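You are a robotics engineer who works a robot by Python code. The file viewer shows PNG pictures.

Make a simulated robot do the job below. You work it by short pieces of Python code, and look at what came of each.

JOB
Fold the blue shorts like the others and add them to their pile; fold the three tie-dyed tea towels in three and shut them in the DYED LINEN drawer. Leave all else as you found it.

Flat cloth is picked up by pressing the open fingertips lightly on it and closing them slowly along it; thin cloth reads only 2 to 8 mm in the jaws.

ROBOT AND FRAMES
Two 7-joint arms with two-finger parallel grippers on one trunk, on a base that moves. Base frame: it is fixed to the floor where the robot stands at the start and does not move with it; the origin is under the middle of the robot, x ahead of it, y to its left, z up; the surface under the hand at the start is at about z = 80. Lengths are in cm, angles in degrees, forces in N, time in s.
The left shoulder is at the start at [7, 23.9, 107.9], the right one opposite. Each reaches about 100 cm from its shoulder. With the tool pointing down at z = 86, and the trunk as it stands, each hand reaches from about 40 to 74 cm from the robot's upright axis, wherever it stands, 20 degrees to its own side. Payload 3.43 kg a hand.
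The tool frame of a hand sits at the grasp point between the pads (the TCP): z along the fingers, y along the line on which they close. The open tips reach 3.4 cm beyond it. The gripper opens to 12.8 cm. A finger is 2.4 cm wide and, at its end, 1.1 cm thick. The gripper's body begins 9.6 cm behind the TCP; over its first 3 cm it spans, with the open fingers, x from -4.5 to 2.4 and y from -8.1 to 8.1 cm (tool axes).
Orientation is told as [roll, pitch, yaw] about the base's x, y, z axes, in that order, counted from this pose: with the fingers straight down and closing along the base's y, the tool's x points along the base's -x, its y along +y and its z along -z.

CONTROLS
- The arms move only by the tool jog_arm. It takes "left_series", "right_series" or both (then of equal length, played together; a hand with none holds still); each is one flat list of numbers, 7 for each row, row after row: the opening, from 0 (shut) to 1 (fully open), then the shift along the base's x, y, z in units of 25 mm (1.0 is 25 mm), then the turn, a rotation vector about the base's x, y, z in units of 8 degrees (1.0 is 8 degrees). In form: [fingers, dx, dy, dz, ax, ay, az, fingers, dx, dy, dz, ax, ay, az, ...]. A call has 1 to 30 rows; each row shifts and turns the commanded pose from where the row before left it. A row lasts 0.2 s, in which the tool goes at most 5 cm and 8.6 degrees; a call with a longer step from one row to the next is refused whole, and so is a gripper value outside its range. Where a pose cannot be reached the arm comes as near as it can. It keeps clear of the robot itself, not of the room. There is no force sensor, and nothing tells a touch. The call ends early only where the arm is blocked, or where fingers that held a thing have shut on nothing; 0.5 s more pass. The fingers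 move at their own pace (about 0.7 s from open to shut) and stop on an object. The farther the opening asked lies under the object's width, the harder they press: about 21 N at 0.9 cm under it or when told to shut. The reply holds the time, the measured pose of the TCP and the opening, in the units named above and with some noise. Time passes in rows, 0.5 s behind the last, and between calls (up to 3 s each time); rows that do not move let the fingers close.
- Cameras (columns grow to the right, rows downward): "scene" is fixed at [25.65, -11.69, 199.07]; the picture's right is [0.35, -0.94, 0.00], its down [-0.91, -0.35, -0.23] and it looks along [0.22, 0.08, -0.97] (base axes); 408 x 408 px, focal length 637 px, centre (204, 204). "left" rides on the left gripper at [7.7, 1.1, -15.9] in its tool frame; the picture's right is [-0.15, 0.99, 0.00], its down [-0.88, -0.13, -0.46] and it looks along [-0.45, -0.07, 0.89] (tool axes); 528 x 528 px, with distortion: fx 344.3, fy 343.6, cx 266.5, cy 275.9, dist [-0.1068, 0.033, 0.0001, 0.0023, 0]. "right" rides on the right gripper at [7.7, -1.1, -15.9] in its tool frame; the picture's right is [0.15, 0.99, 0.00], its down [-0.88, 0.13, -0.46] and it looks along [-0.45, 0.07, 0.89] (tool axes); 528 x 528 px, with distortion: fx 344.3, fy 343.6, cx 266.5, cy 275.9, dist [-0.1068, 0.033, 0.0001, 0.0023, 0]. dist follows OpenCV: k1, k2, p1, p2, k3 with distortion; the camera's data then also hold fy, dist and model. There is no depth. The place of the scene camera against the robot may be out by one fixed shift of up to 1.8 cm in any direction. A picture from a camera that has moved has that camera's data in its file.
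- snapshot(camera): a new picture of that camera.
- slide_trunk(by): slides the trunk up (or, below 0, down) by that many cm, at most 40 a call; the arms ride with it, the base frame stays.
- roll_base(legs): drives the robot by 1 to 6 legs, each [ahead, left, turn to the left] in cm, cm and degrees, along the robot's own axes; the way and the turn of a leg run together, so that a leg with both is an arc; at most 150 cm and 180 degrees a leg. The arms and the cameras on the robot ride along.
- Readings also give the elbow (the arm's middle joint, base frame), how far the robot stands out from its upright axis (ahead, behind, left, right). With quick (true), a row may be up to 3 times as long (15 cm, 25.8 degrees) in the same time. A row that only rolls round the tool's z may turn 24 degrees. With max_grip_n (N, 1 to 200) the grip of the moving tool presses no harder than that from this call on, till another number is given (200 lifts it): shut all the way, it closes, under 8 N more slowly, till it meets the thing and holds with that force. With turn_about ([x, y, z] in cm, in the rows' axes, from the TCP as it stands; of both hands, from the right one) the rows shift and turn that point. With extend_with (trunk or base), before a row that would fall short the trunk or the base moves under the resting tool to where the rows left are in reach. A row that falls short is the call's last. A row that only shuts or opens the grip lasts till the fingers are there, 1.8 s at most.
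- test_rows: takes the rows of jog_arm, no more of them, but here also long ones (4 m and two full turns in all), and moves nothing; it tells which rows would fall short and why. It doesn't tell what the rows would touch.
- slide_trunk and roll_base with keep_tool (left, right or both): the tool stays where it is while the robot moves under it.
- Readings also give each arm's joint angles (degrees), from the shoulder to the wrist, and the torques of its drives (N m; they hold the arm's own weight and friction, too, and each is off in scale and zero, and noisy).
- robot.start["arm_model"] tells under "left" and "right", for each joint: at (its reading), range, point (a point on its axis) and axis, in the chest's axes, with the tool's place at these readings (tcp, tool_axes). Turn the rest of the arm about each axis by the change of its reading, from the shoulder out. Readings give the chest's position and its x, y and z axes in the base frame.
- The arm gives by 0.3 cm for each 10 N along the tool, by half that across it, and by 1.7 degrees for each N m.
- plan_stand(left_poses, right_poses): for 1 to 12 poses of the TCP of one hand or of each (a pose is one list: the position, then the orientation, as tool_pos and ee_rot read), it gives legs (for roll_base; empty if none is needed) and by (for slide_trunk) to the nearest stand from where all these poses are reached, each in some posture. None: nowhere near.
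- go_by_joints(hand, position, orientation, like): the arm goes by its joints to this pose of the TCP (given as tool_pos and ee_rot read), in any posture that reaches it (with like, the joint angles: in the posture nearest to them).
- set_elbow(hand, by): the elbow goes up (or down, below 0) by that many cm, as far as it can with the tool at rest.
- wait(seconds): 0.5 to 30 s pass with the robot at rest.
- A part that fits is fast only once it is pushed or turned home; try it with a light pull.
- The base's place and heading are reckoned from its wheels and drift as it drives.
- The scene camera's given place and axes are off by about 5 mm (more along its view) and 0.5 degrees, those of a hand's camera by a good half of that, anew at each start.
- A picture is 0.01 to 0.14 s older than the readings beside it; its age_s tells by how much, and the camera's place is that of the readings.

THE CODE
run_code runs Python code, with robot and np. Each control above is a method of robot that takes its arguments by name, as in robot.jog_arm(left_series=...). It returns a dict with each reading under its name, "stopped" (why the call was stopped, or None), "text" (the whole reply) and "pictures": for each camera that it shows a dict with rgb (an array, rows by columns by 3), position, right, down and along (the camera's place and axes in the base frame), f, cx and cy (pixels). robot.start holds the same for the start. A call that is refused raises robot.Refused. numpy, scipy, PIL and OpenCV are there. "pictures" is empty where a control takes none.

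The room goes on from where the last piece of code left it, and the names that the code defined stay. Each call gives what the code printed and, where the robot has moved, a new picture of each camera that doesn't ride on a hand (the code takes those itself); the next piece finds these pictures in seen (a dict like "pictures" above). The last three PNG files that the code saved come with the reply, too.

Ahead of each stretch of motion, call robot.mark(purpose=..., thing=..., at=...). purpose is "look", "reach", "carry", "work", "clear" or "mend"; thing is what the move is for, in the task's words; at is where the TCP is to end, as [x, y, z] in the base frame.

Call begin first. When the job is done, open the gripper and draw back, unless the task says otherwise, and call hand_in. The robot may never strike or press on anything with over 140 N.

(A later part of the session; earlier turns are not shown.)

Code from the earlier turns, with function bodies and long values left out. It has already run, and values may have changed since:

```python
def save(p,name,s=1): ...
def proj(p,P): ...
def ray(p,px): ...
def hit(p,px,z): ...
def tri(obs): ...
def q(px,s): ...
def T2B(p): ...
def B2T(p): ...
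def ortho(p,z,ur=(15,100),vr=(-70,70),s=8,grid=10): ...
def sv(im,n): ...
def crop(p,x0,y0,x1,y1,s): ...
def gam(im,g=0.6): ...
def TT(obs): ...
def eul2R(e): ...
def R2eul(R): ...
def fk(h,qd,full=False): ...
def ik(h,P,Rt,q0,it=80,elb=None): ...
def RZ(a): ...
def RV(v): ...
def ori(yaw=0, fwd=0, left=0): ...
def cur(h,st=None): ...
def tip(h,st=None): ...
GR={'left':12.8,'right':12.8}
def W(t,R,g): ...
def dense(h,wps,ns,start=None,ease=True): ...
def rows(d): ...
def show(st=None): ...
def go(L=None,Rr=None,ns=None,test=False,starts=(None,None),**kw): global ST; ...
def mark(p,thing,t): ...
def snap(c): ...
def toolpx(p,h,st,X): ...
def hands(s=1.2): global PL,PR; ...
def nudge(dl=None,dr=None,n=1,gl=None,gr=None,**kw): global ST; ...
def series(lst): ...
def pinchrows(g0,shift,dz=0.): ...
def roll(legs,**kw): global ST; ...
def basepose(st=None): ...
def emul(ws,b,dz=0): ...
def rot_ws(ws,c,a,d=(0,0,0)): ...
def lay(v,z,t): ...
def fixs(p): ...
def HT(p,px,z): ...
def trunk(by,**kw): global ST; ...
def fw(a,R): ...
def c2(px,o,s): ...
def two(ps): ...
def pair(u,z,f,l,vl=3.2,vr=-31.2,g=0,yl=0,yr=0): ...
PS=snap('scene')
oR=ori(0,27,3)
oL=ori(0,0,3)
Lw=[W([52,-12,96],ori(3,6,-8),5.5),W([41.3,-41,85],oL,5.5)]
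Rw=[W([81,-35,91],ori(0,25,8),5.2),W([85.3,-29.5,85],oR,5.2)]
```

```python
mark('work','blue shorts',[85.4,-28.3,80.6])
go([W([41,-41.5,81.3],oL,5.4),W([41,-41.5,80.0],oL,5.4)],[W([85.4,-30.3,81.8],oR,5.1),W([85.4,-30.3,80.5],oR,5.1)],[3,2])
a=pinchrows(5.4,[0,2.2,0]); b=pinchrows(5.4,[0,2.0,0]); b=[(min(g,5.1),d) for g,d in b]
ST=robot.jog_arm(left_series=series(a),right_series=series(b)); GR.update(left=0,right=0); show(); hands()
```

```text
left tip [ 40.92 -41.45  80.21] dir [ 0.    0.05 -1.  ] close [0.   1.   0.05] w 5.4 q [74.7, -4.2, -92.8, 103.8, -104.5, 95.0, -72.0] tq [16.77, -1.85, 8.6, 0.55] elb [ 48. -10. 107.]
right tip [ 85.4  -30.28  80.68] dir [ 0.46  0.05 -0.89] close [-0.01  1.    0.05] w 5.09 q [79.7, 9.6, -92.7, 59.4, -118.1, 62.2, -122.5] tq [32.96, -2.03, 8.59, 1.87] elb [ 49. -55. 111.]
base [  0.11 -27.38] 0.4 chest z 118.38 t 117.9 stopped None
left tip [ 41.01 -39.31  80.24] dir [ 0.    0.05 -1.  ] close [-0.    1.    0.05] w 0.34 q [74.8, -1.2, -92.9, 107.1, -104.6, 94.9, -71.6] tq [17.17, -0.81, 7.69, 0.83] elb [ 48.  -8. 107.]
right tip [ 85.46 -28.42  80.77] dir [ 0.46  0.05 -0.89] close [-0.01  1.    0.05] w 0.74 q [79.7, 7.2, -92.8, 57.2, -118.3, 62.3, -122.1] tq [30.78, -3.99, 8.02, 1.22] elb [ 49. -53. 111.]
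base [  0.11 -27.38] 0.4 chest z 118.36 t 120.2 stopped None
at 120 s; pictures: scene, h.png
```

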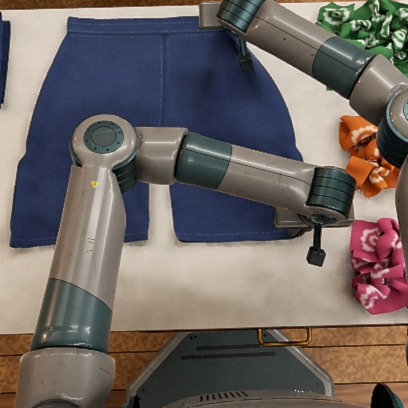

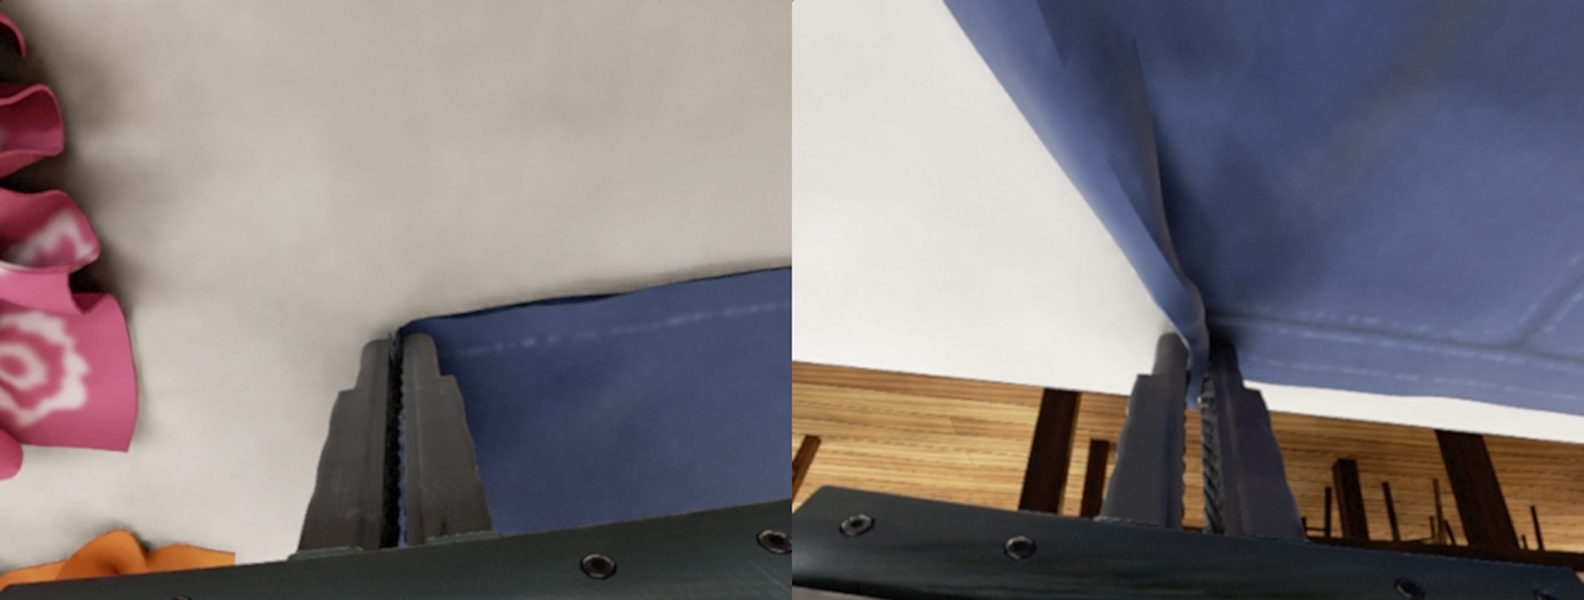

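```python
mark('work','blue shorts',[41,4,98.7])
go([W([41,-37.8,82.6],ori(0,0,1),0),W([41,-23.5,98.7],ori(0,0,-15),0)],[W([85.2,-27.8,82.2],ori(0,27,2),0),W([85,-23.2,88],ori(0,32,-8),0)],[2,9])
if ST['left_gripper_width']>.15 and ST['right_gripper_width']>.15:
    roll([[0.15,21,0]])
    roll([[1.6,6.5,0]],keep_tool='right')
hands()
sv(gam(np.concatenate([ortho(PR,80.6,ur=(70,92),vr=(-20,12),s=20,grid=2),ortho(PL,80.4,ur=(32,54),vr=(-18,22),s=20,grid=2)],1),.6),'a.png')
```

```text
left tip [ 40.99 -23.36  98.51] dir [-0.   -0.26 -0.97] close [ 0.01  0.97 -0.26] w 0.32 q [83.0, 30.2, -69.4, 134.7, -86.1, 92.0, -76.6] tq [18.1, 0.32, 8.81, -2.18] elb [ 45.  15. 115.]
right tip [ 85.03 -22.93  87.75] dir [ 0.52 -0.13 -0.84] close [ 0.04  0.99 -0.13] w 0.59 q [86.2, -3.2, -96.7, 53.5, -121.6, 73.3, -116.1] tq [34.47, -2.71, 8.78, -0.44] elb [ 49. -46. 115.]
base [  0.11 -27.38] 0.4 chest z 118.43 t 123.6 stopped None
left tip [41.08 -2.52 98.46] dir [-0.   -0.26 -0.97] close [ 0.    0.97 -0.26] w 0.32 q [83.0, 30.2, -69.4, 134.7, -86.1, 91.9, -76.5] tq [17.74, 0.62, 9.19, -1.58] elb [ 45.  36. 115.]
right tip [85.1  -2.   87.71] dir [ 0.52 -0.13 -0.84] close [ 0.03  0.99 -0.13] w 0.59 q [86.1, -3.4, -96.8, 53.2, -121.5, 73.4, -116.3] tq [34.54, -1.78, 8.56, -0.15] elb [ 50. -25. 115.]
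base [ 0.22 -6.88] 0.2 chest z 118.43 t 125.8 stopped None
left tip [42.6   3.68 98.45] dir [-0.   -0.26 -0.97] close [ 0.01  0.97 -0.26] w 0.32 q [83.0, 30.2, -69.4, 134.7, -86.1, 91.9, -76.5] tq [17.81, 1.23, 9.14, -1.33] elb [ 47.  43. 115.]
right tip [84.98 -2.39 87.7 ] dir [ 0.52 -0.13 -0.84] close [ 0.04  0.99 -0.13] w 0.59 q [87.1, 7.2, -97.8, 68.1, -122.5, 74.8, -112.0] tq [34.57, -1.98, 10.02, 0.47] elb [ 51. -26. 116.]
base [ 1.62 -0.61] -0.1 chest z 118.43 t 128.2 stopped None
at 128 s; pictures: scene, h.png, a.png
```

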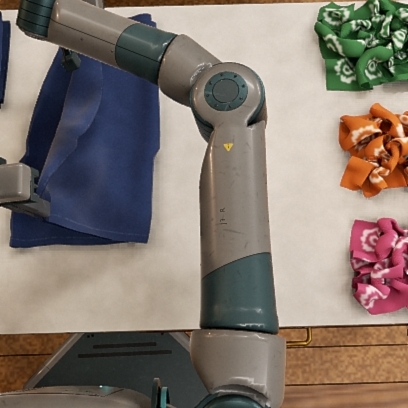

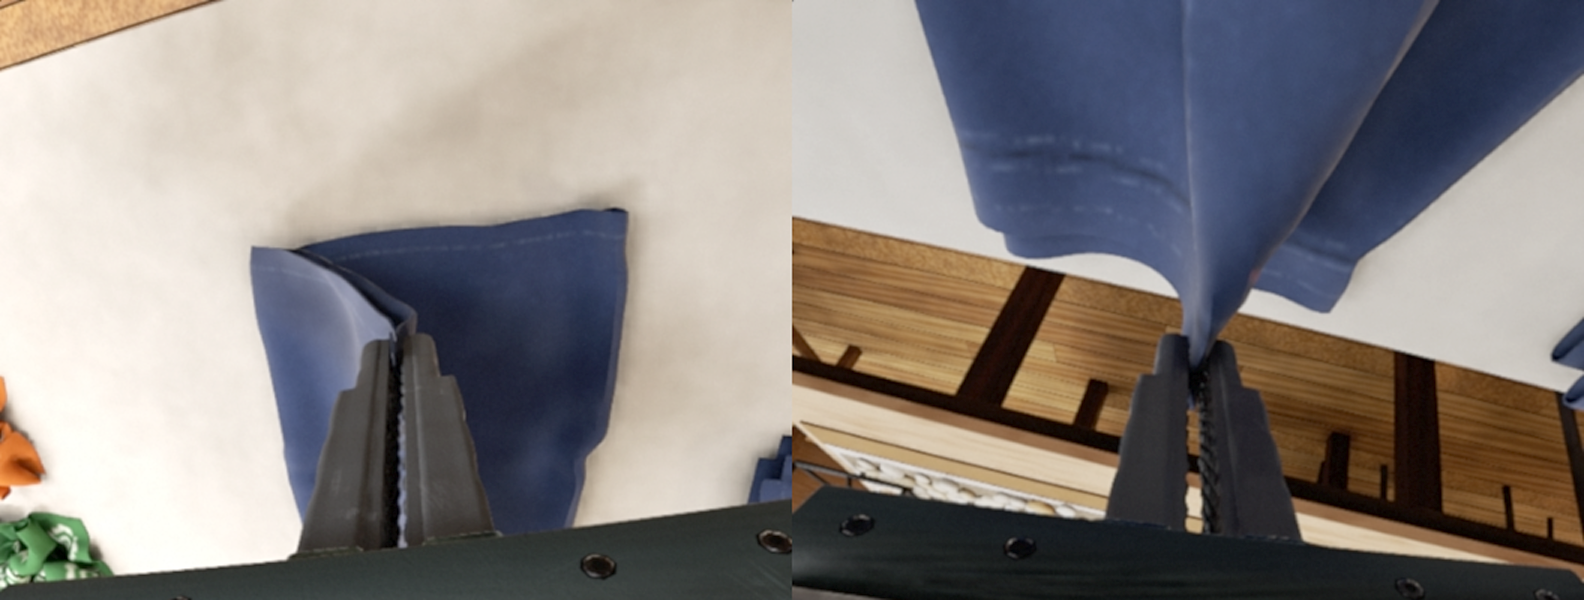

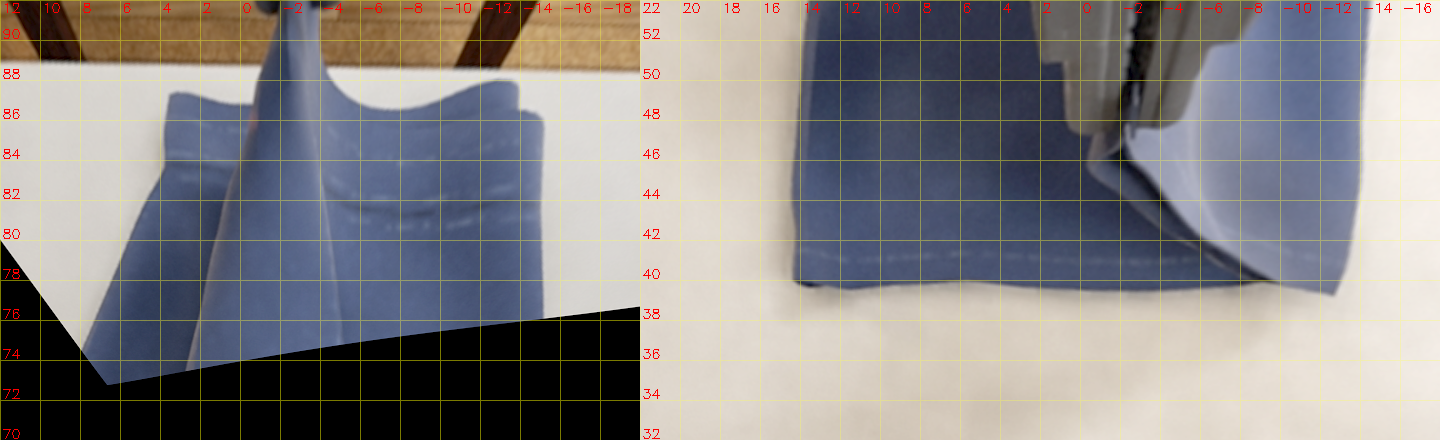

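```python
mark('work','blue shorts',[41.3,12.3,82.8])
go([W([41.8,8,91],ori(0,0,-38),0),W([41.3,12.3,82.9],ori(0,0,-54),0)],[W([85.2,-0.8,85.3],ori(0,37,-32),0),W([85.3,1,82.9],ori(0,41,-46),0)],[5,5]); hands()
PS=snap('scene'); sv(gam(ortho(fixs(PS),81,ur=(30,92),vr=(-22,22),s=15,grid=5),.5),'a.png')
```

```text
left tip [41.29 12.31 82.86] dir [ 0.   -0.81 -0.59] close [-0.    0.59 -0.81] w 0.32 q [37.3, 65.9, -63.4, 130.0, -83.0, 41.7, -137.6] tq [8.11, 12.07, 7.72, 3.48] elb [ 22.  62. 103.]
right tip [85.26  0.64 83.37] dir [ 0.59 -0.62 -0.51] close [ 0.24  0.74 -0.63] w 0.41 q [70.8, -22.7, -89.7, 23.3, -163.5, 86.8, -123.3] tq [31.46, -6.36, 4.52, 2.62] elb [ 45.  -5. 106.]
base [ 1.62 -0.61] -0.1 chest z 118.51 t 131.1 stopped None
at 131 s; pictures: scene, h.png, a.png
```

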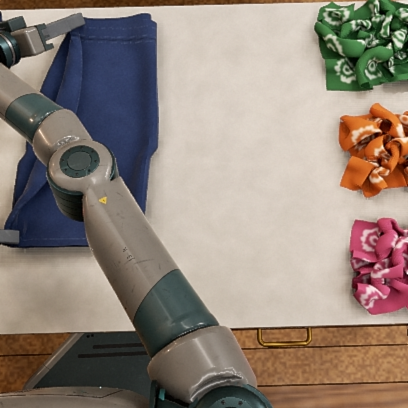

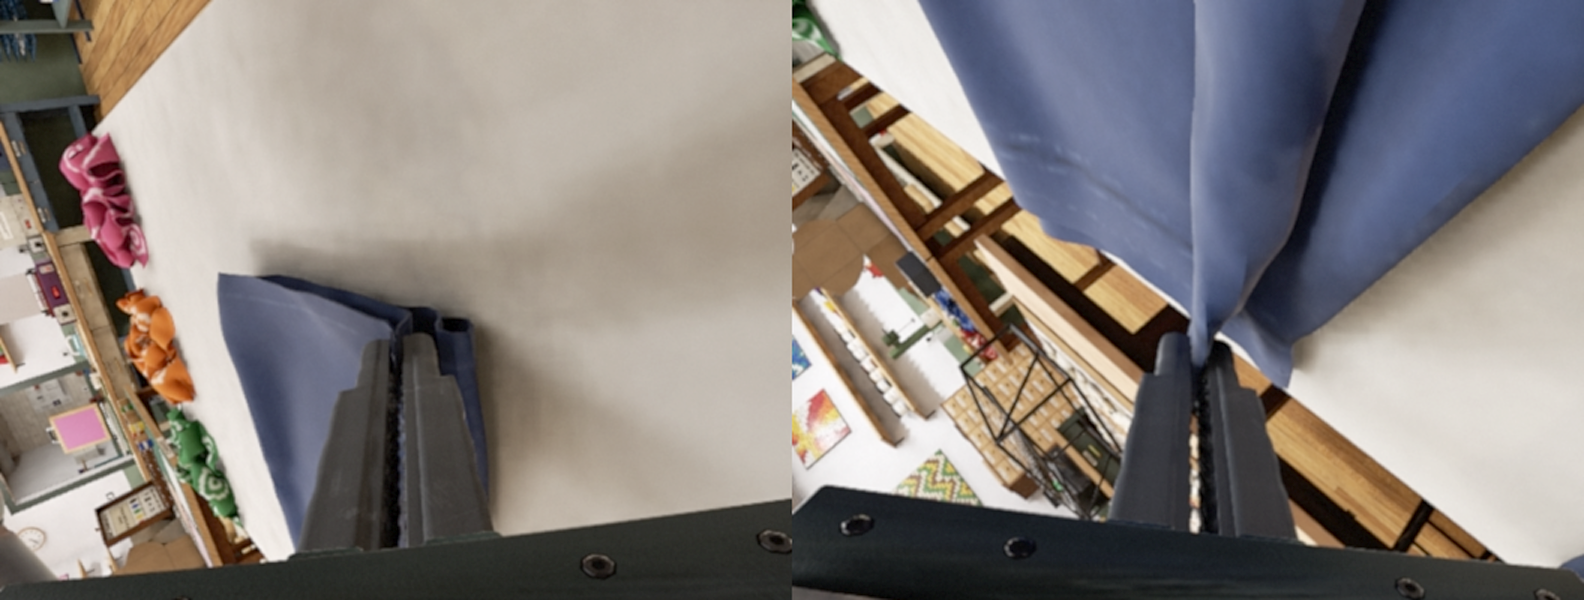

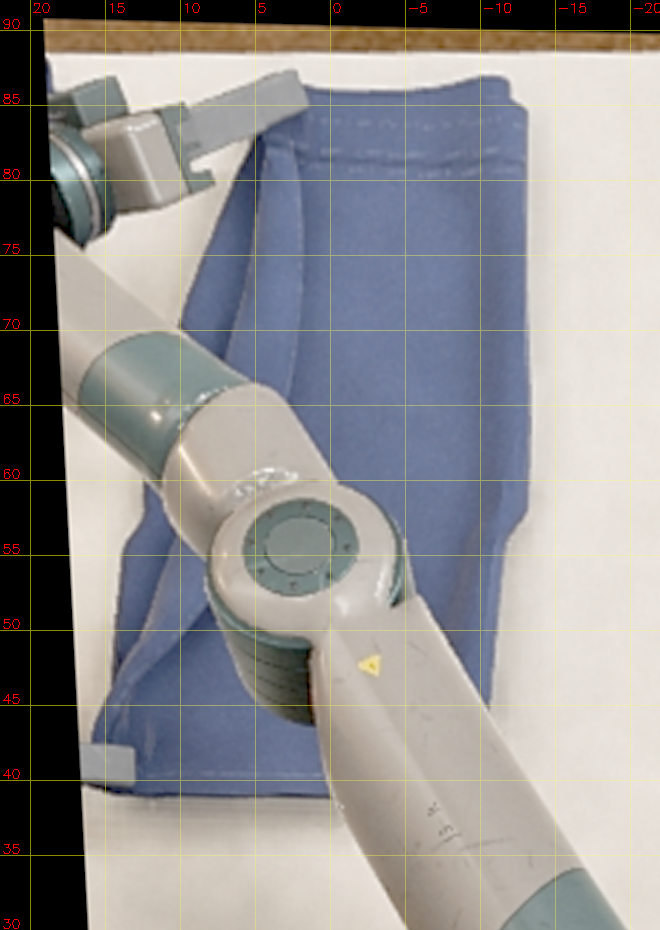

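```python
mark('clear','blue shorts',[44,17,94])
Lw=[W([41.2,12,82.4],ori(0,0,-54),0),W([41.2,12.1,83.1],ori(0,0,-54),3),W([41.2,15,86],ori(0,0,-52),3.5),W([48,18,95],ori(15,5,-25),6)]
Rw=[W([85.2,0.9,82.6],ori(0,40,-38),0),W([85.2,1,83.2],ori(0,40,-38),3),W([83.6,3,86],ori(0,39,-34),3.5),W([76,-10,95],ori(-10,22,0),6)]
go(Lw,Rw,[2,3,3,7],test=True)
go(Lw,Rw,[2,3,3,7]); hands()
PS=snap('scene'); sv(gam(ortho(fixs(PS),81,ur=(30,92),vr=(-22,22),s=15,grid=5),.5),'a.png')
```

```text
left_series 15 max step 2.23 4.3
right_series 15 max step 4.2 5.81
every row is in reach
left tip [48.04 17.86 95.03] dir [ 0.09 -0.43 -0.9 ] close [-0.24  0.87 -0.44] w 5.99 q [67.9, 59.3, -60.2, 133.8, -88.2, 79.5, -93.6] tq [13.97, 5.18, 9.32, -0.9] elb [ 32.  59. 111.]
right tip [ 75.9  -10.38  95.07] dir [ 0.37 -0.   -0.93] close [0.16 0.98 0.06] w 6.01 q [81.3, 24.1, -73.5, 91.4, -118.0, 93.2, -107.5] tq [31.59, -0.41, 10.61, 1.63] elb [ 49. -39. 113.]
base [ 1.62 -0.61] -0.1 chest z 118.44 t 135.4 stopped None
at 135 s; pictures: scene, h.png, a.png
```

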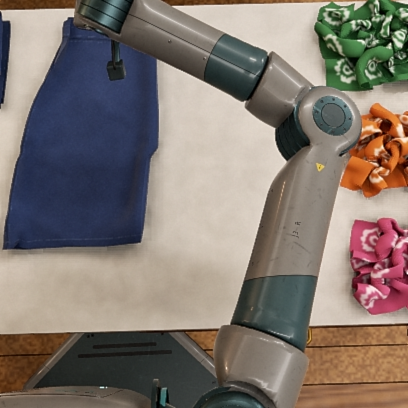

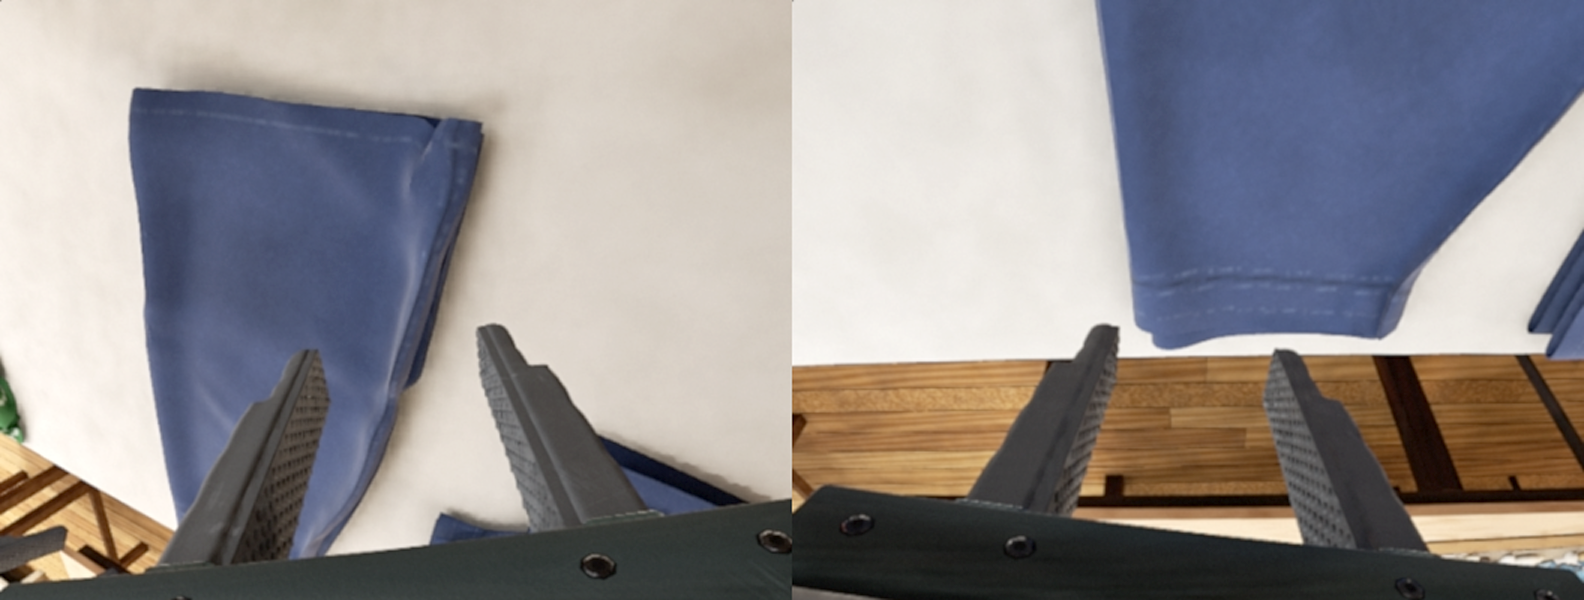

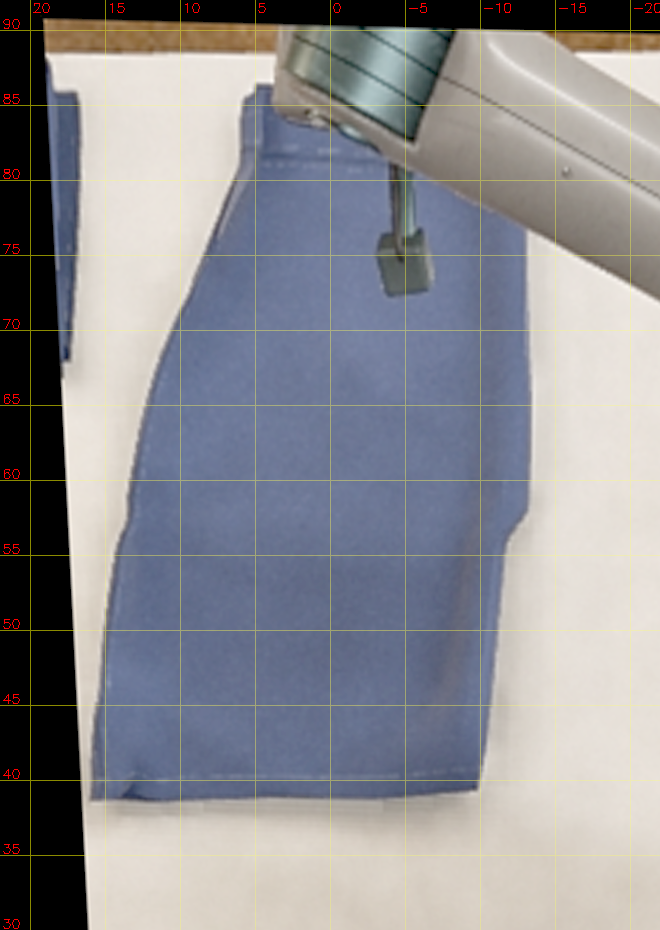

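```python
sv(gam(np.concatenate([ortho(PR,81,ur=(70,92),vr=(-20,12),s=20,grid=2),ortho(PL,81,ur=(34,56),vr=(-18,22),s=20,grid=2)],1),.6),'a.png')
oL=ori(90,-5,-11); oR=ori(-90,-5,11)
b=(7.5,-4.5,0)
Lw=[W([83.8,2.8,85],oL,6),W([83.8,2.8,80.4],oL,6),W([69,2.8,96],fw(15,oL),0)]
Rw=[W([83.8,-11.7,85],oR,6),W([83.8,-11.7,80.4],oR,6),W([69,-11.7,96],fw(15,oR),0)]
go(emul(Lw,b),emul(Rw,b),[12,2,8],test=True)
for b2 in[(-13,-4.5,0),(-16,-4.5,0)]:
    L2=[W([35.7,2.8,83.5],fw(55,oL),0),W([32,3.5,87],fw(55,oL),3)]; R2=[W([35.7,-11.7,83.5],fw(55,oR),0),W([32,-12.4,87],fw(55,oR),3)]
    go(emul(Lw,b)+emul(L2,b2),emul(Rw,b)+emul(R2,b2),[10,1,6,10,3],test=True)
```

```text
left_series 22 max step 5.78 6.52
right_series 22 max step 5.78 7.19
every row is in reach
left_series 30 max step 5.87 7.82
right_series 30 max step 5.1 8.63
left hand would fall short: row 26, 27, 28, 29, 30 (row 26: joint 4, 5 at its end (1 is at the shoulder); short by 0.5 cm and 1.0 degrees; the last pose is in reach with the trunk moved by 10.0 cm; with extend_with the robot looks for a place from which the rows are in reach)
right hand would fall short: row 26, 27, 28, 29, 30 (row 26: joint 4, 5 at its end (1 is at the shoulder); short by 0.7 cm and 2.0 degrees; the last pose is in reach with the trunk moved by 10.0 cm; with extend_with the robot looks for a place from which the rows are in reach)
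left_series 30 max step 5.87 7.82
right_series 30 max step 5.13 8.63
left hand would fall short: row 27, 28, 29, 30 (row 27: joint 5 at its end (1 is at the shoulder); short by 1.4 cm and 4.0 degrees; the last pose is in reach with the trunk moved by 10.0 cm; with extend_with the robot looks for a place from which the rows are in reach)
right hand would fall short: row 26, 27, 28, 29, 30 (row 26: joint 5 at its end (1 is at the shoulder); short by 0.5 cm and 1.0 degrees; the last pose is in reach with the trunk moved by 10.0 cm; with extend_with the robot looks for a place from which the rows are in reach)
at 135 s; pictures: scene, a.png
```

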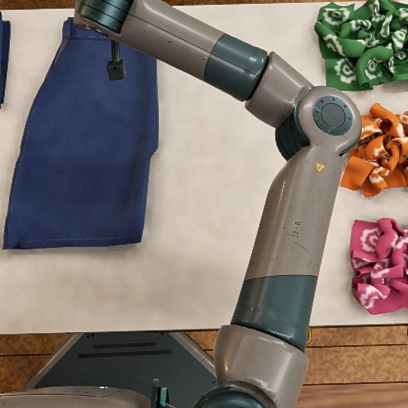

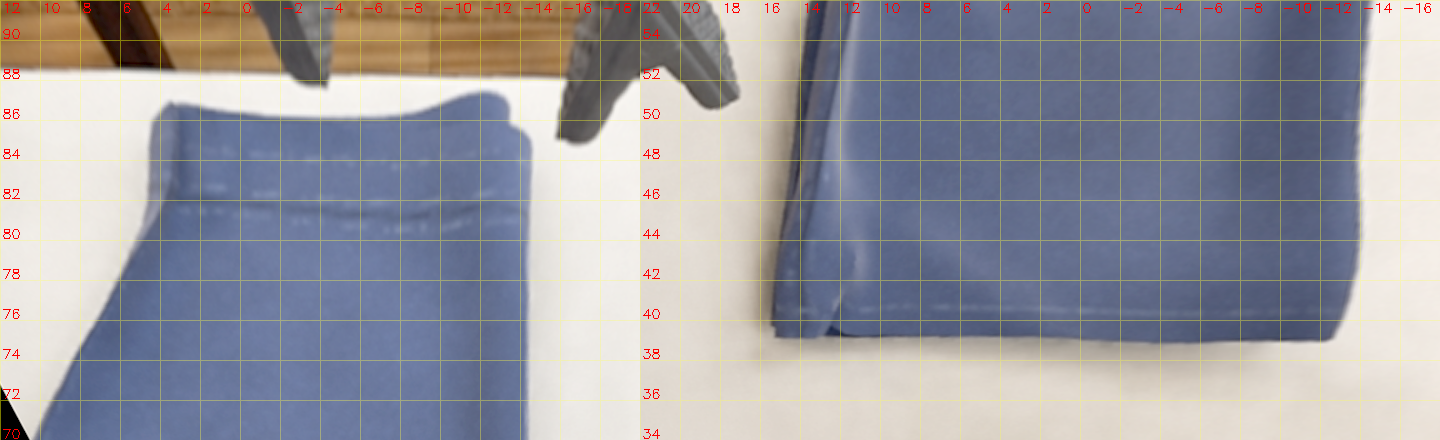

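```python
mark('reach','blue shorts',[83.8,2.4,85])
roll([[5.9,-3.9,0]])
Lw=[W([83.6,2.4,85.5],oL,6.5)]; Rw=[W([83.9,-11.5,85.5],oR,6.5)]
go(Lw,Rw,[12],test=True)
go(Lw,Rw,[12]); hands()
sv(gam(np.concatenate([ortho(PL,81,ur=(72,94),vr=(-12,14),s=24,grid=2),ortho(PR,81,ur=(72,94),vr=(-22,4),s=24,grid=2)],1),.6),'a.png')
```

```text
left tip [53.99 13.94 95.08] dir [ 0.09 -0.42 -0.9 ] close [-0.24  0.87 -0.43] w 5.99 q [68.0, 59.1, -60.3, 133.6, -88.1, 79.8, -93.5] tq [13.09, 5.35, 8.55, -1.26] elb [ 38.  55. 111.]
right tip [ 81.79 -14.31  95.12] dir [ 0.38 -0.   -0.93] close [0.16 0.98 0.06] w 6.01 q [81.3, 24.2, -73.5, 91.5, -118.0, 93.2, -107.5] tq [31.45, -1.47, 9.69, 1.68] elb [ 55. -43. 113.]
base [ 7.28 -4.71] 0.0 chest z 118.44 t 137.2 stopped None
left_series 12 max step 2.85 6.53
right_series 12 max step 0.88 7.18
every row is in reach
left tip [83.57  2.48 85.54] dir [-0.09 -0.19 -0.98] close [-1.    0.01  0.09] w 6.59 q [78.1, 11.2, -71.3, 50.0, -97.5, 92.1, -53.4] tq [27.01, 0.82, 7.61, 0.89] elb [ 56.  25. 111.]
right tip [ 83.91 -11.38  85.52] dir [-0.09  0.19 -0.98] close [ 1.    0.01 -0.09] w 6.32 q [75.0, 10.1, -62.2, 49.6, -105.9, 96.0, -54.8] tq [35.92, -2.46, 7.39, 3.61] elb [ 56. -33. 109.]
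base [ 7.28 -4.71] 0.0 chest z 118.44 t 141.4 stopped None
at 141 s; pictures: scene, h.png, a.png
```

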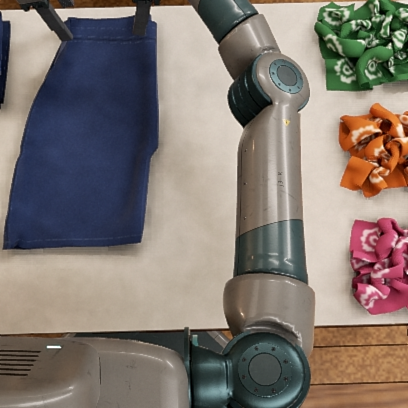

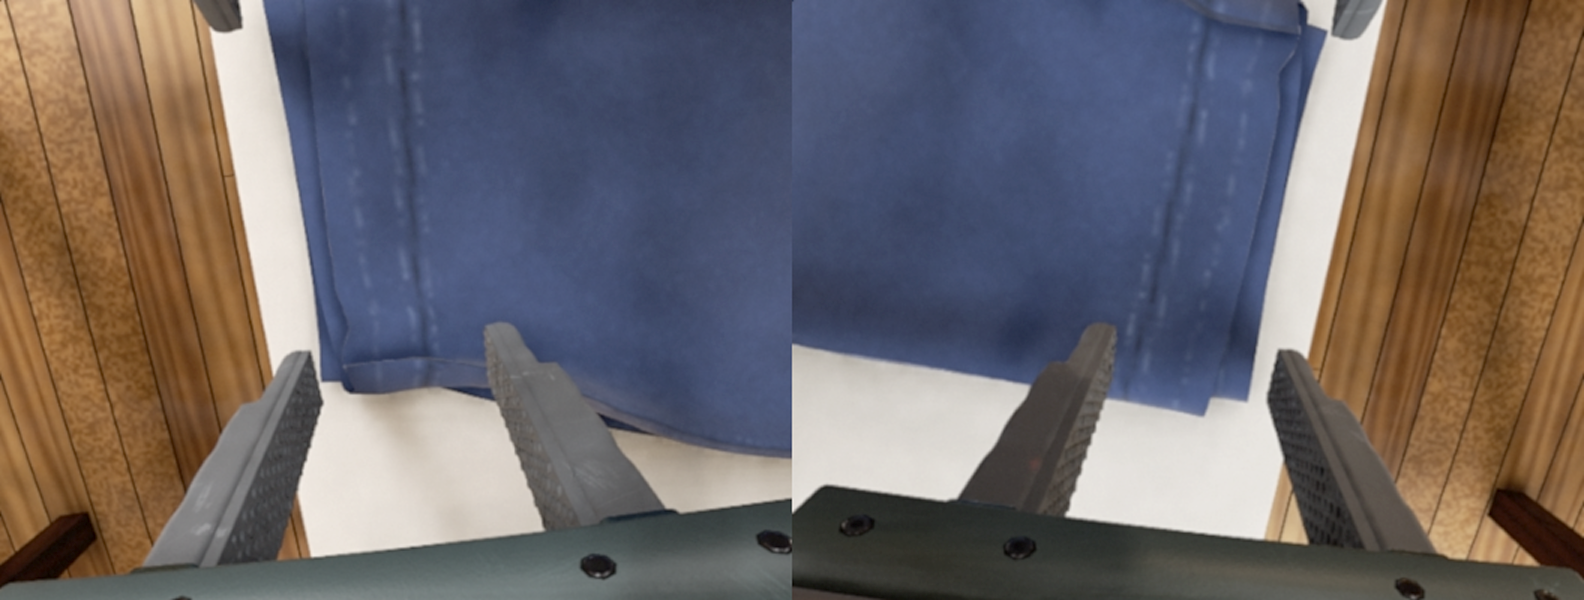

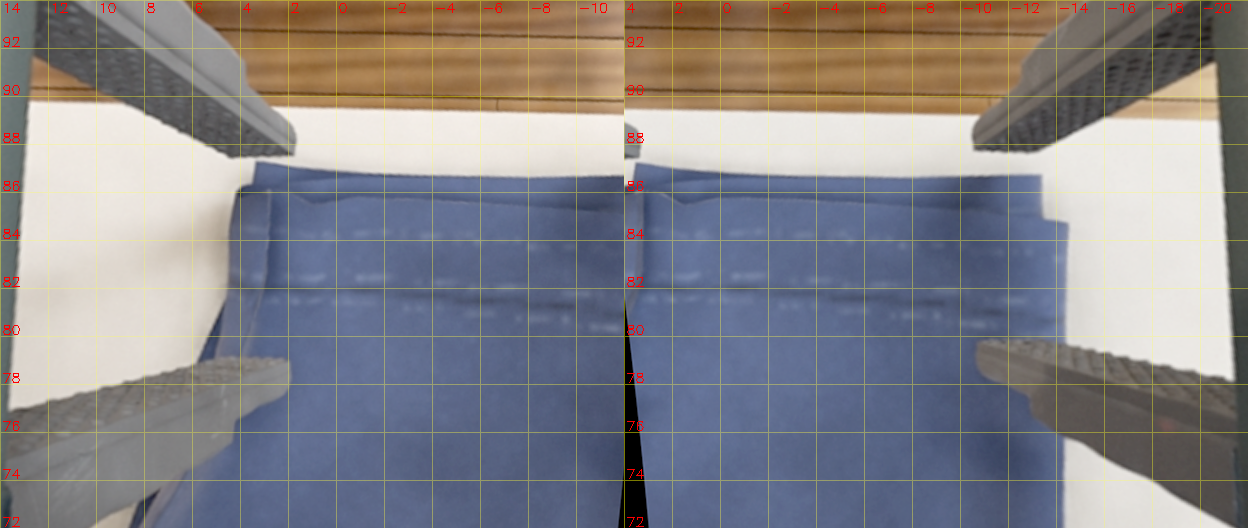

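```python
mark('work','blue shorts',[81.8,1.9,80.5])
go([W([84.3,1.9,81.8],oL,7),W([84.3,1.9,80.35],oL,7)],[W([83.8,-11.5,81.8],oR,7),W([83.8,-11.5,80.35],oR,7)],[3,2])
ST=robot.jog_arm(left_series=series(pinchrows(7,[-2.8,0,0])),right_series=series(pinchrows(7,[-2.8,0,0]))); GR.update(left=0,right=0); show(); hands()
sv(np.concatenate([gam(crop(PL,190,150,350,330,4),.5),gam(crop(PR,190,150,350,330,4),.5)],1),'a.png')
```

```text
left tip [84.37  1.9  80.58] dir [-0.08 -0.19 -0.98] close [-1.    0.01  0.08] w 6.91 q [75.4, 8.5, -72.7, 43.9, -99.1, 87.3, -57.3] tq [23.65, 0.26, 5.36, 1.6] elb [ 56.  23. 109.]
right tip [ 83.8  -11.47  80.56] dir [-0.09  0.19 -0.98] close [ 1.    0.01 -0.09] w 7.04 q [71.3, 9.0, -61.5, 46.8, -108.8, 92.6, -57.5] tq [32.61, -2.96, 6.08, 4.01] elb [ 56. -32. 106.]
base [ 7.28 -4.71] 0.0 chest z 118.56 t 142.9 stopped None
left tip [81.55  1.79 80.68] dir [-0.08 -0.2  -0.98] close [-1.    0.01  0.08] w 0.88 q [73.6, 13.3, -72.8, 56.3, -99.2, 87.7, -49.9] tq [21.55, 2.04, 5.53, 1.13] elb [ 55.  27. 108.]
right tip [ 81.01 -11.37  80.7 ] dir [-0.09  0.19 -0.98] close [ 1.    0.01 -0.09] w 1.03 q [68.8, 12.9, -61.6, 58.2, -108.5, 94.3, -50.7] tq [29.31, -0.72, 6.56, 3.21] elb [ 55. -35. 105.]
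base [ 7.28 -4.71] 0.0 chest z 118.54 t 146.0 stopped None
at 146 s; pictures: scene, h.png, a.png
```

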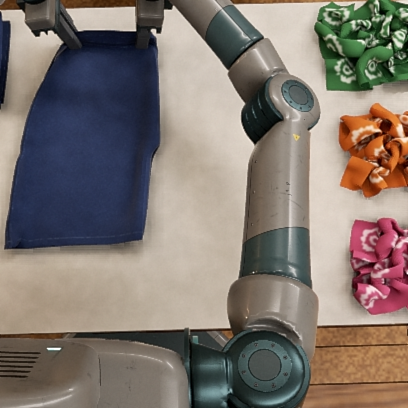

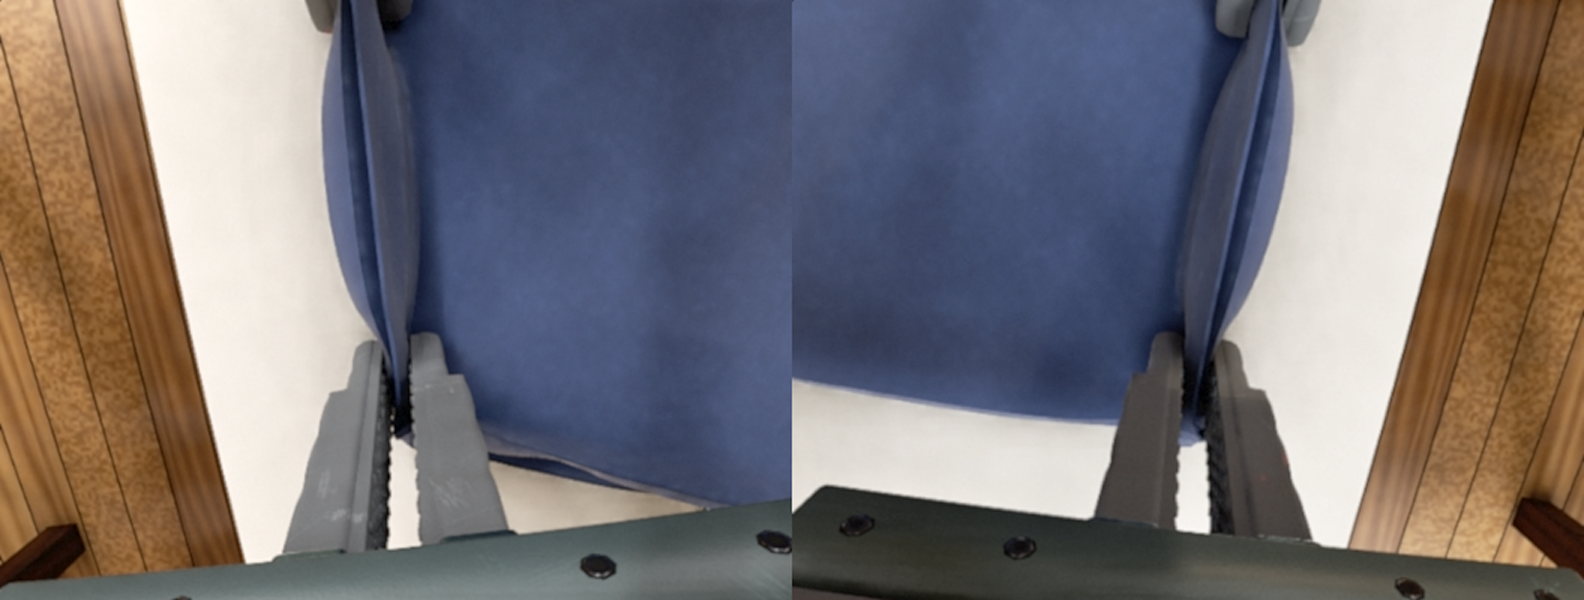

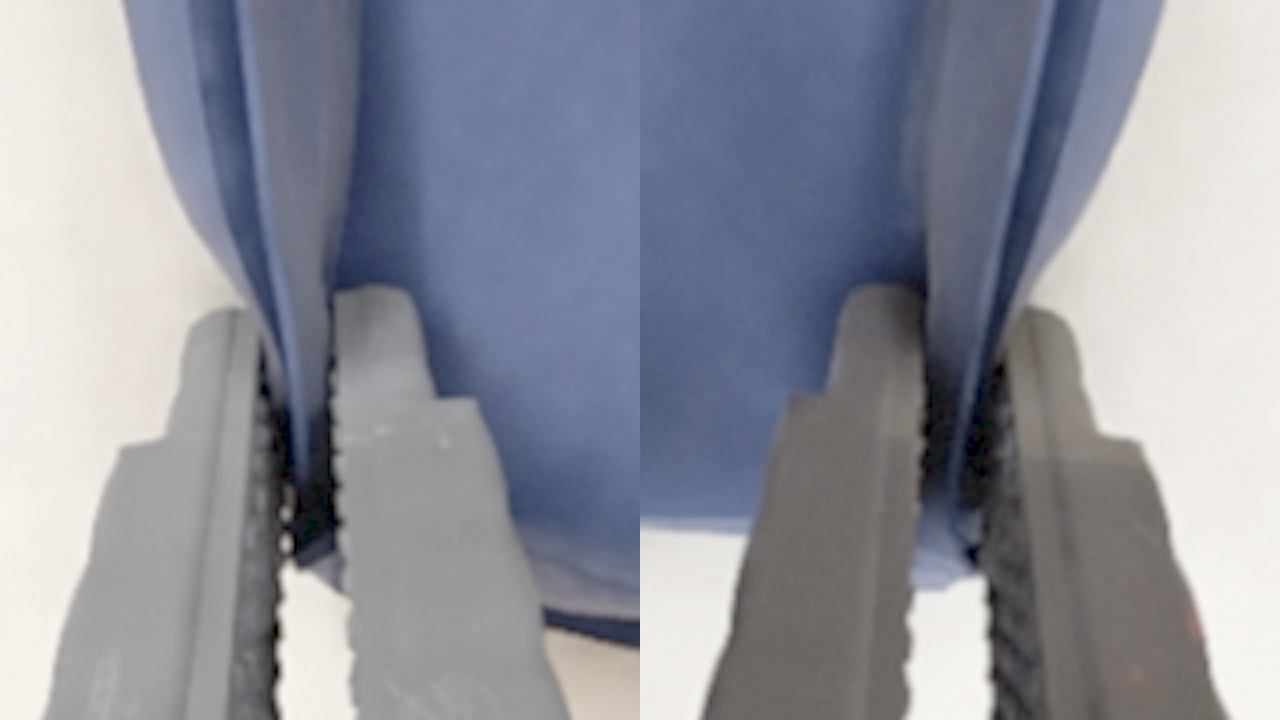

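```python
L1=[W([80.5,1.8,83],fw(2,oL),0),W([69.5,1.8,96.5],fw(18,oL),0)]; R1=[W([80,-11.4,83],fw(2,oR),0),W([69,-11.4,96.5],fw(18,oR),0)]
for b2,t,l,dz in[((-14,-4.7,0),55,11,0),((-14,-4.7,0),55,22,0),((-14,-4.7,0),60,22,0),((-14,-4.7,0),60,11,8)]:
    a=fw(t,ori(90,-5,-l)); c=fw(t,ori(-90,-5,l))
    L2=[W([38.3,1.8,83.5],a,0),W([34,3,88],a,3)]; R2=[W([37.8,-11.4,83.5],c,0),W([33.5,-12.6,88],c,3)]
    print(b2,t,l,dz); go(L1+emul(L2,b2,dz),R1+emul(R2,b2,dz),[2,8,10,3],test=True)
```

```text
(-14, -4.7, 0) 55 11 0
left_series 23 max step 2.8 3.7
right_series 23 max step 2.8 3.7
left hand would fall short: row 20, 22, 23 (row 20: joint 5 at its end (1 is at the shoulder); short by 1.2 cm and 3.0 degrees; the last pose is in reach with the trunk moved by 10.0 cm; with extend_with the robot looks for a place from which the rows are in reach)
right hand would fall short: row 19, 20, 22, 23 (row 19: joint 5 at its end (1 is at the shoulder); short by 0.5 cm and 1.0 degrees; the last pose is in reach with the trunk moved by 10.0 cm; with extend_with the robot looks for a place from which the rows are in reach)
(-14, -4.7, 0) 55 22 0
left_series 23 max step 2.8 3.85
right_series 23 max step 2.8 3.85
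left hand would fall short: row 19, 20, 22, 23 (row 19: joint 5 at its end (1 is at the shoulder); short by 0.5 cm and 1.0 degrees; the last pose is in reach with the trunk moved by 10.0 cm; with extend_with the robot looks for a place from which the rows are in reach)
right hand would fall short: row 19, 20, 22, 23 (row 19: joint 5 at its end (1 is at the shoulder); short by 0.5 cm and 1.0 degrees; the last pose is in reach with the trunk moved by 10.0 cm; with extend_with the robot looks for a place from which the rows are in reach)
(-14, -4.7, 0) 60 22 0
left_series 23 max step 2.8 4.33
right_series 23 max step 2.8 4.33
left hand would fall short: row 19, 20, 22, 23 (row 19: joint 5 at its end (1 is at the shoulder); short by 1.6 cm and 4.0 degrees; the last pose is in reach with the trunk moved by 10.0 cm; with extend_with the robot looks for a place from which the rows are in reach)
right hand would fall short: row 19, 20, 22, 23 (row 19: joint 5 at its end (1 is at the shoulder); short by 1.6 cm and 4.0 degrees; the last pose is in reach with the trunk moved by 10.0 cm; with extend_with the robot looks for a place from which the rows are in reach)
(-14, -4.7, 0) 60 11 8
left_series 23 max step 3.43 4.2
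right_series 23 max step 3.43 4.2
left hand would fall short: row 18, 19, 20 (row 18: joint 5 at its end (1 is at the shoulder); short by 2.4 cm and 4.0 degrees; another posture of the arm reaches the last pose; with extend_with the robot looks for a place from which the rows are in reach)
right hand would fall short: row 18, 19, 20 (row 18: joint 5 at its end (1 is at the shoulder); short by 2.7 cm and 4.0 degrees; another posture of the arm reaches the last pose; with extend_with the robot looks for a place from which the rows are in reach)
at 146 s; pictures: scene
```

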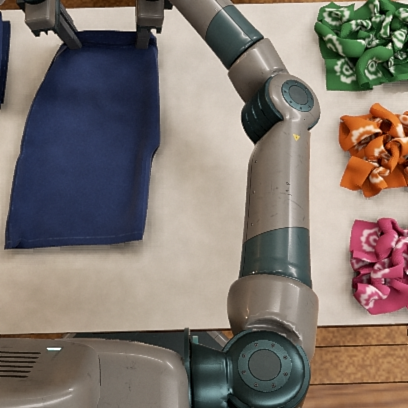

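```python
mark('work','blue shorts',[48.5,1.8,96.3])
go(L1,R1,[2,8]); hands()
if min(ST['left_gripper_width'],ST['right_gripper_width'])>.7:
    roll([[-21,0,0]])
    for t in(48,55):
        a=fw(t,oL); c=fw(t,oR)
        go([W([38.3,1.8,83.5],a,0),W([34,3,88],a,3)],[W([37.8,-11.4,83.5],c,0),W([33.5,-12.6,88],c,3)],[10,3],test=True)
    PS=snap('scene'); sv(gam(crop(PS,0,60,220,300,4.5),.5),'a.png')
```

```text
left tip [69.47  1.92 96.13] dir [ 0.21 -0.18 -0.96] close [-0.98  0.01 -0.22] w 0.85 q [79.7, 28.9, -69.8, 108.7, -103.8, 93.8, -15.7] tq [22.3, 1.93, 10.77, -1.03] elb [ 53.  38. 113.]
right tip [ 69.03 -11.5   96.11] dir [ 0.22  0.19 -0.96] close [0.97 0.01 0.22] w 0.79 q [73.8, 28.4, -61.7, 110.5, -107.2, 99.8, -17.6] tq [29.11, 0.29, 9.49, 1.5] elb [ 52. -46. 109.]
base [ 7.27 -4.71] 0.0 chest z 118.44 t 148.6 stopped None
left tip [48.46  1.83 96.1 ] dir [ 0.21 -0.18 -0.96] close [-0.98  0.01 -0.21] w 0.85 q [79.7, 28.8, -69.8, 108.7, -103.7, 93.8, -15.8] tq [21.73, 1.79, 10.32, -0.13] elb [ 32.  38. 113.]
right tip [ 47.99 -11.53  96.05] dir [ 0.22  0.19 -0.96] close [0.98 0.01 0.22] w 0.79 q [73.8, 28.4, -61.8, 110.5, -107.1, 99.8, -17.6] tq [28.27, -0.3, 10.96, 2.08] elb [ 31. -46. 109.]
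base [-13.44  -4.25] -0.1 chest z 118.44 t 151.1 stopped None
left_series 13 max step 3.26 3.06
right_series 13 max step 3.26 3.03
left hand would fall short: row 12, 13 (row 12: joint 4, 5 at its end (1 is at the shoulder); short by 1.6 cm and 0.0 degrees; the last pose is in reach with the trunk moved by 10.0 cm; with extend_with the robot looks for a place from which the rows are in reach)
right hand would fall short: row 12, 13 (row 12: joint 4, 5 at its end (1 is at the shoulder); short by 2.4 cm and 0.0 degrees; the last pose is in reach with the trunk moved by 10.0 cm; with extend_with the robot looks for a place from which the rows are in reach)
left_series 13 max step 3.29 3.76
right_series 13 max step 3.28 3.73
left hand would fall short: row 9, 10, 12, 13 (row 9: joint 5 at its end (1 is at the shoulder); short by 0.3 cm and 1.0 degrees; the last pose is in reach with the trunk moved by 10.0 cm; with extend_with the robot looks for a place from which the rows are in reach)
right hand would fall short: row 10, 12, 13 (row 10: joint 5 at its end (1 is at the shoulder); short by 1.4 cm and 4.0 degrees; the last pose is in reach with the trunk moved by 10.0 cm; with extend_with the robot looks for a place from which the rows are in reach)
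at 151 s; pictures: scene, h.png, a.png
```

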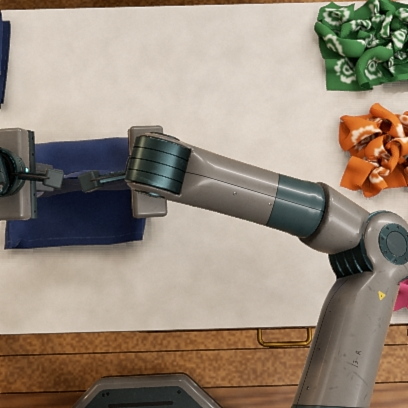

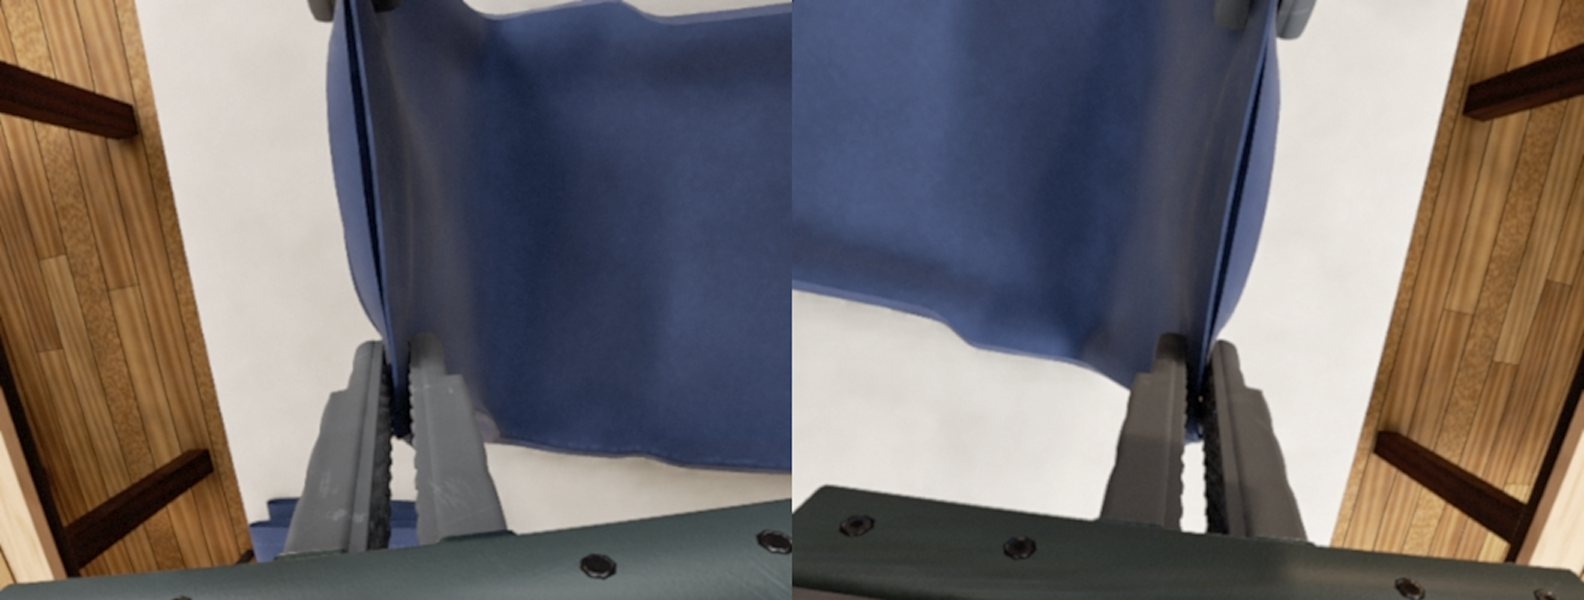

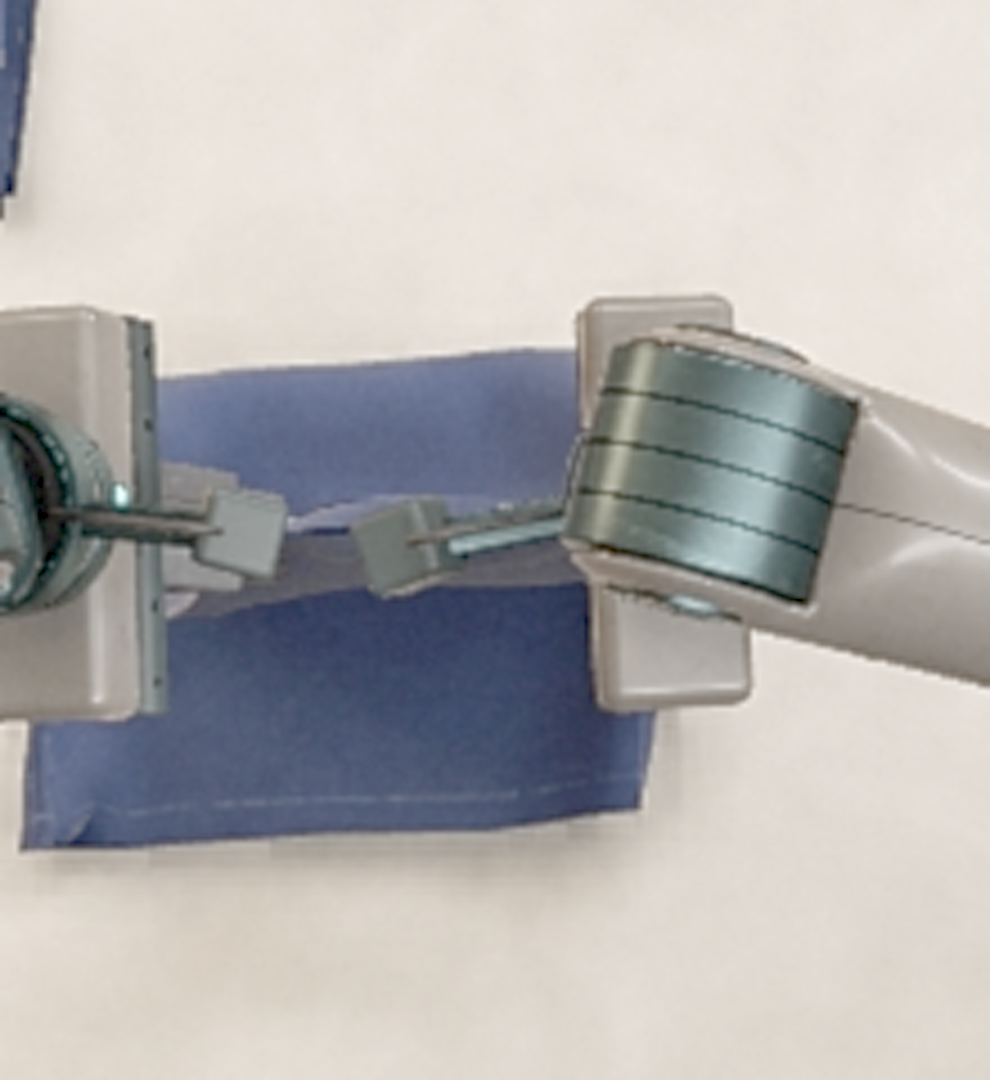

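```python
mark('work','blue shorts',[38,1.8,83.3])
trunk(10,keep_tool='both')
for t in(58,54,50):
    a=fw(t,oL); c=fw(t,oR); print(t)
    go([W([38.2,1.8,83.3],a,0),W([33.5,3,87.5],a,3)],[W([37.8,-11.4,83.3],c,0),W([33.2,-12.6,87.5],c,3)],[10,3],test=True)
```

```text
left tip [48.41  1.79 96.01] dir [ 0.21 -0.18 -0.96] close [-0.98  0.01 -0.21] w 0.85 q [71.4, 29.6, -74.5, 108.1, -112.8, 86.9, -17.1] tq [21.09, 2.65, 9.82, 0.65] elb [ 31.  38. 117.]
right tip [ 47.97 -11.47  96.02] dir [ 0.22  0.19 -0.96] close [0.98 0.01 0.22] w 0.79 q [65.5, 29.7, -66.6, 109.8, -116.1, 92.2, -19.9] tq [27.64, 0.63, 9.56, 2.52] elb [ 29. -47. 114.]
base [-13.44  -4.25] -0.1 chest z 128.35 t 153.3 stopped None
58
left_series 13 max step 3.23 4.06
right_series 13 max step 3.24 4.03
left hand would fall short: row 7, 8, 9, 10 (row 7: joint 5 at its end (1 is at the shoulder); short by 0.7 cm and 2.0 degrees; another posture of the arm reaches the last pose; with extend_with the robot looks for a place from which the rows are in reach)
right hand would fall short: row 7, 8, 9, 10 (row 7: joint 5 at its end (1 is at the shoulder); short by 1.1 cm and 3.0 degrees; another posture of the arm reaches the last pose; with extend_with the robot looks for a place from which the rows are in reach)
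54
left_series 13 max step 3.22 3.66
right_series 13 max step 3.23 3.63
left hand would fall short: row 8, 9, 10 (row 8: joint 5 at its end (1 is at the shoulder); short by 1.3 cm and 3.0 degrees; another posture of the arm reaches the last pose; with extend_with the robot looks for a place from which the rows are in reach)
right hand would fall short: row 8, 9, 10 (row 8: joint 5 at its end (1 is at the shoulder); short by 1.4 cm and 4.0 degrees; another posture of the arm reaches the last pose; with extend_with the robot looks for a place from which the rows are in reach)
50
left_series 13 max step 3.21 3.26
right_series 13 max step 3.21 3.23
left hand would fall short: row 8, 9, 10 (row 8: joint 5 at its end (1 is at the shoulder); short by 0.4 cm and 1.0 degrees; another posture of the arm reaches the last pose; with extend_with the robot looks for a place from which the rows are in reach)
right hand would fall short: row 8, 9, 10 (row 8: joint 5 at its end (1 is at the shoulder); short by 0.5 cm and 1.0 degrees; another posture of the arm reaches the last pose; with extend_with the robot looks for a place from which the rows are in reach)
at 153 s; pictures: scene
```

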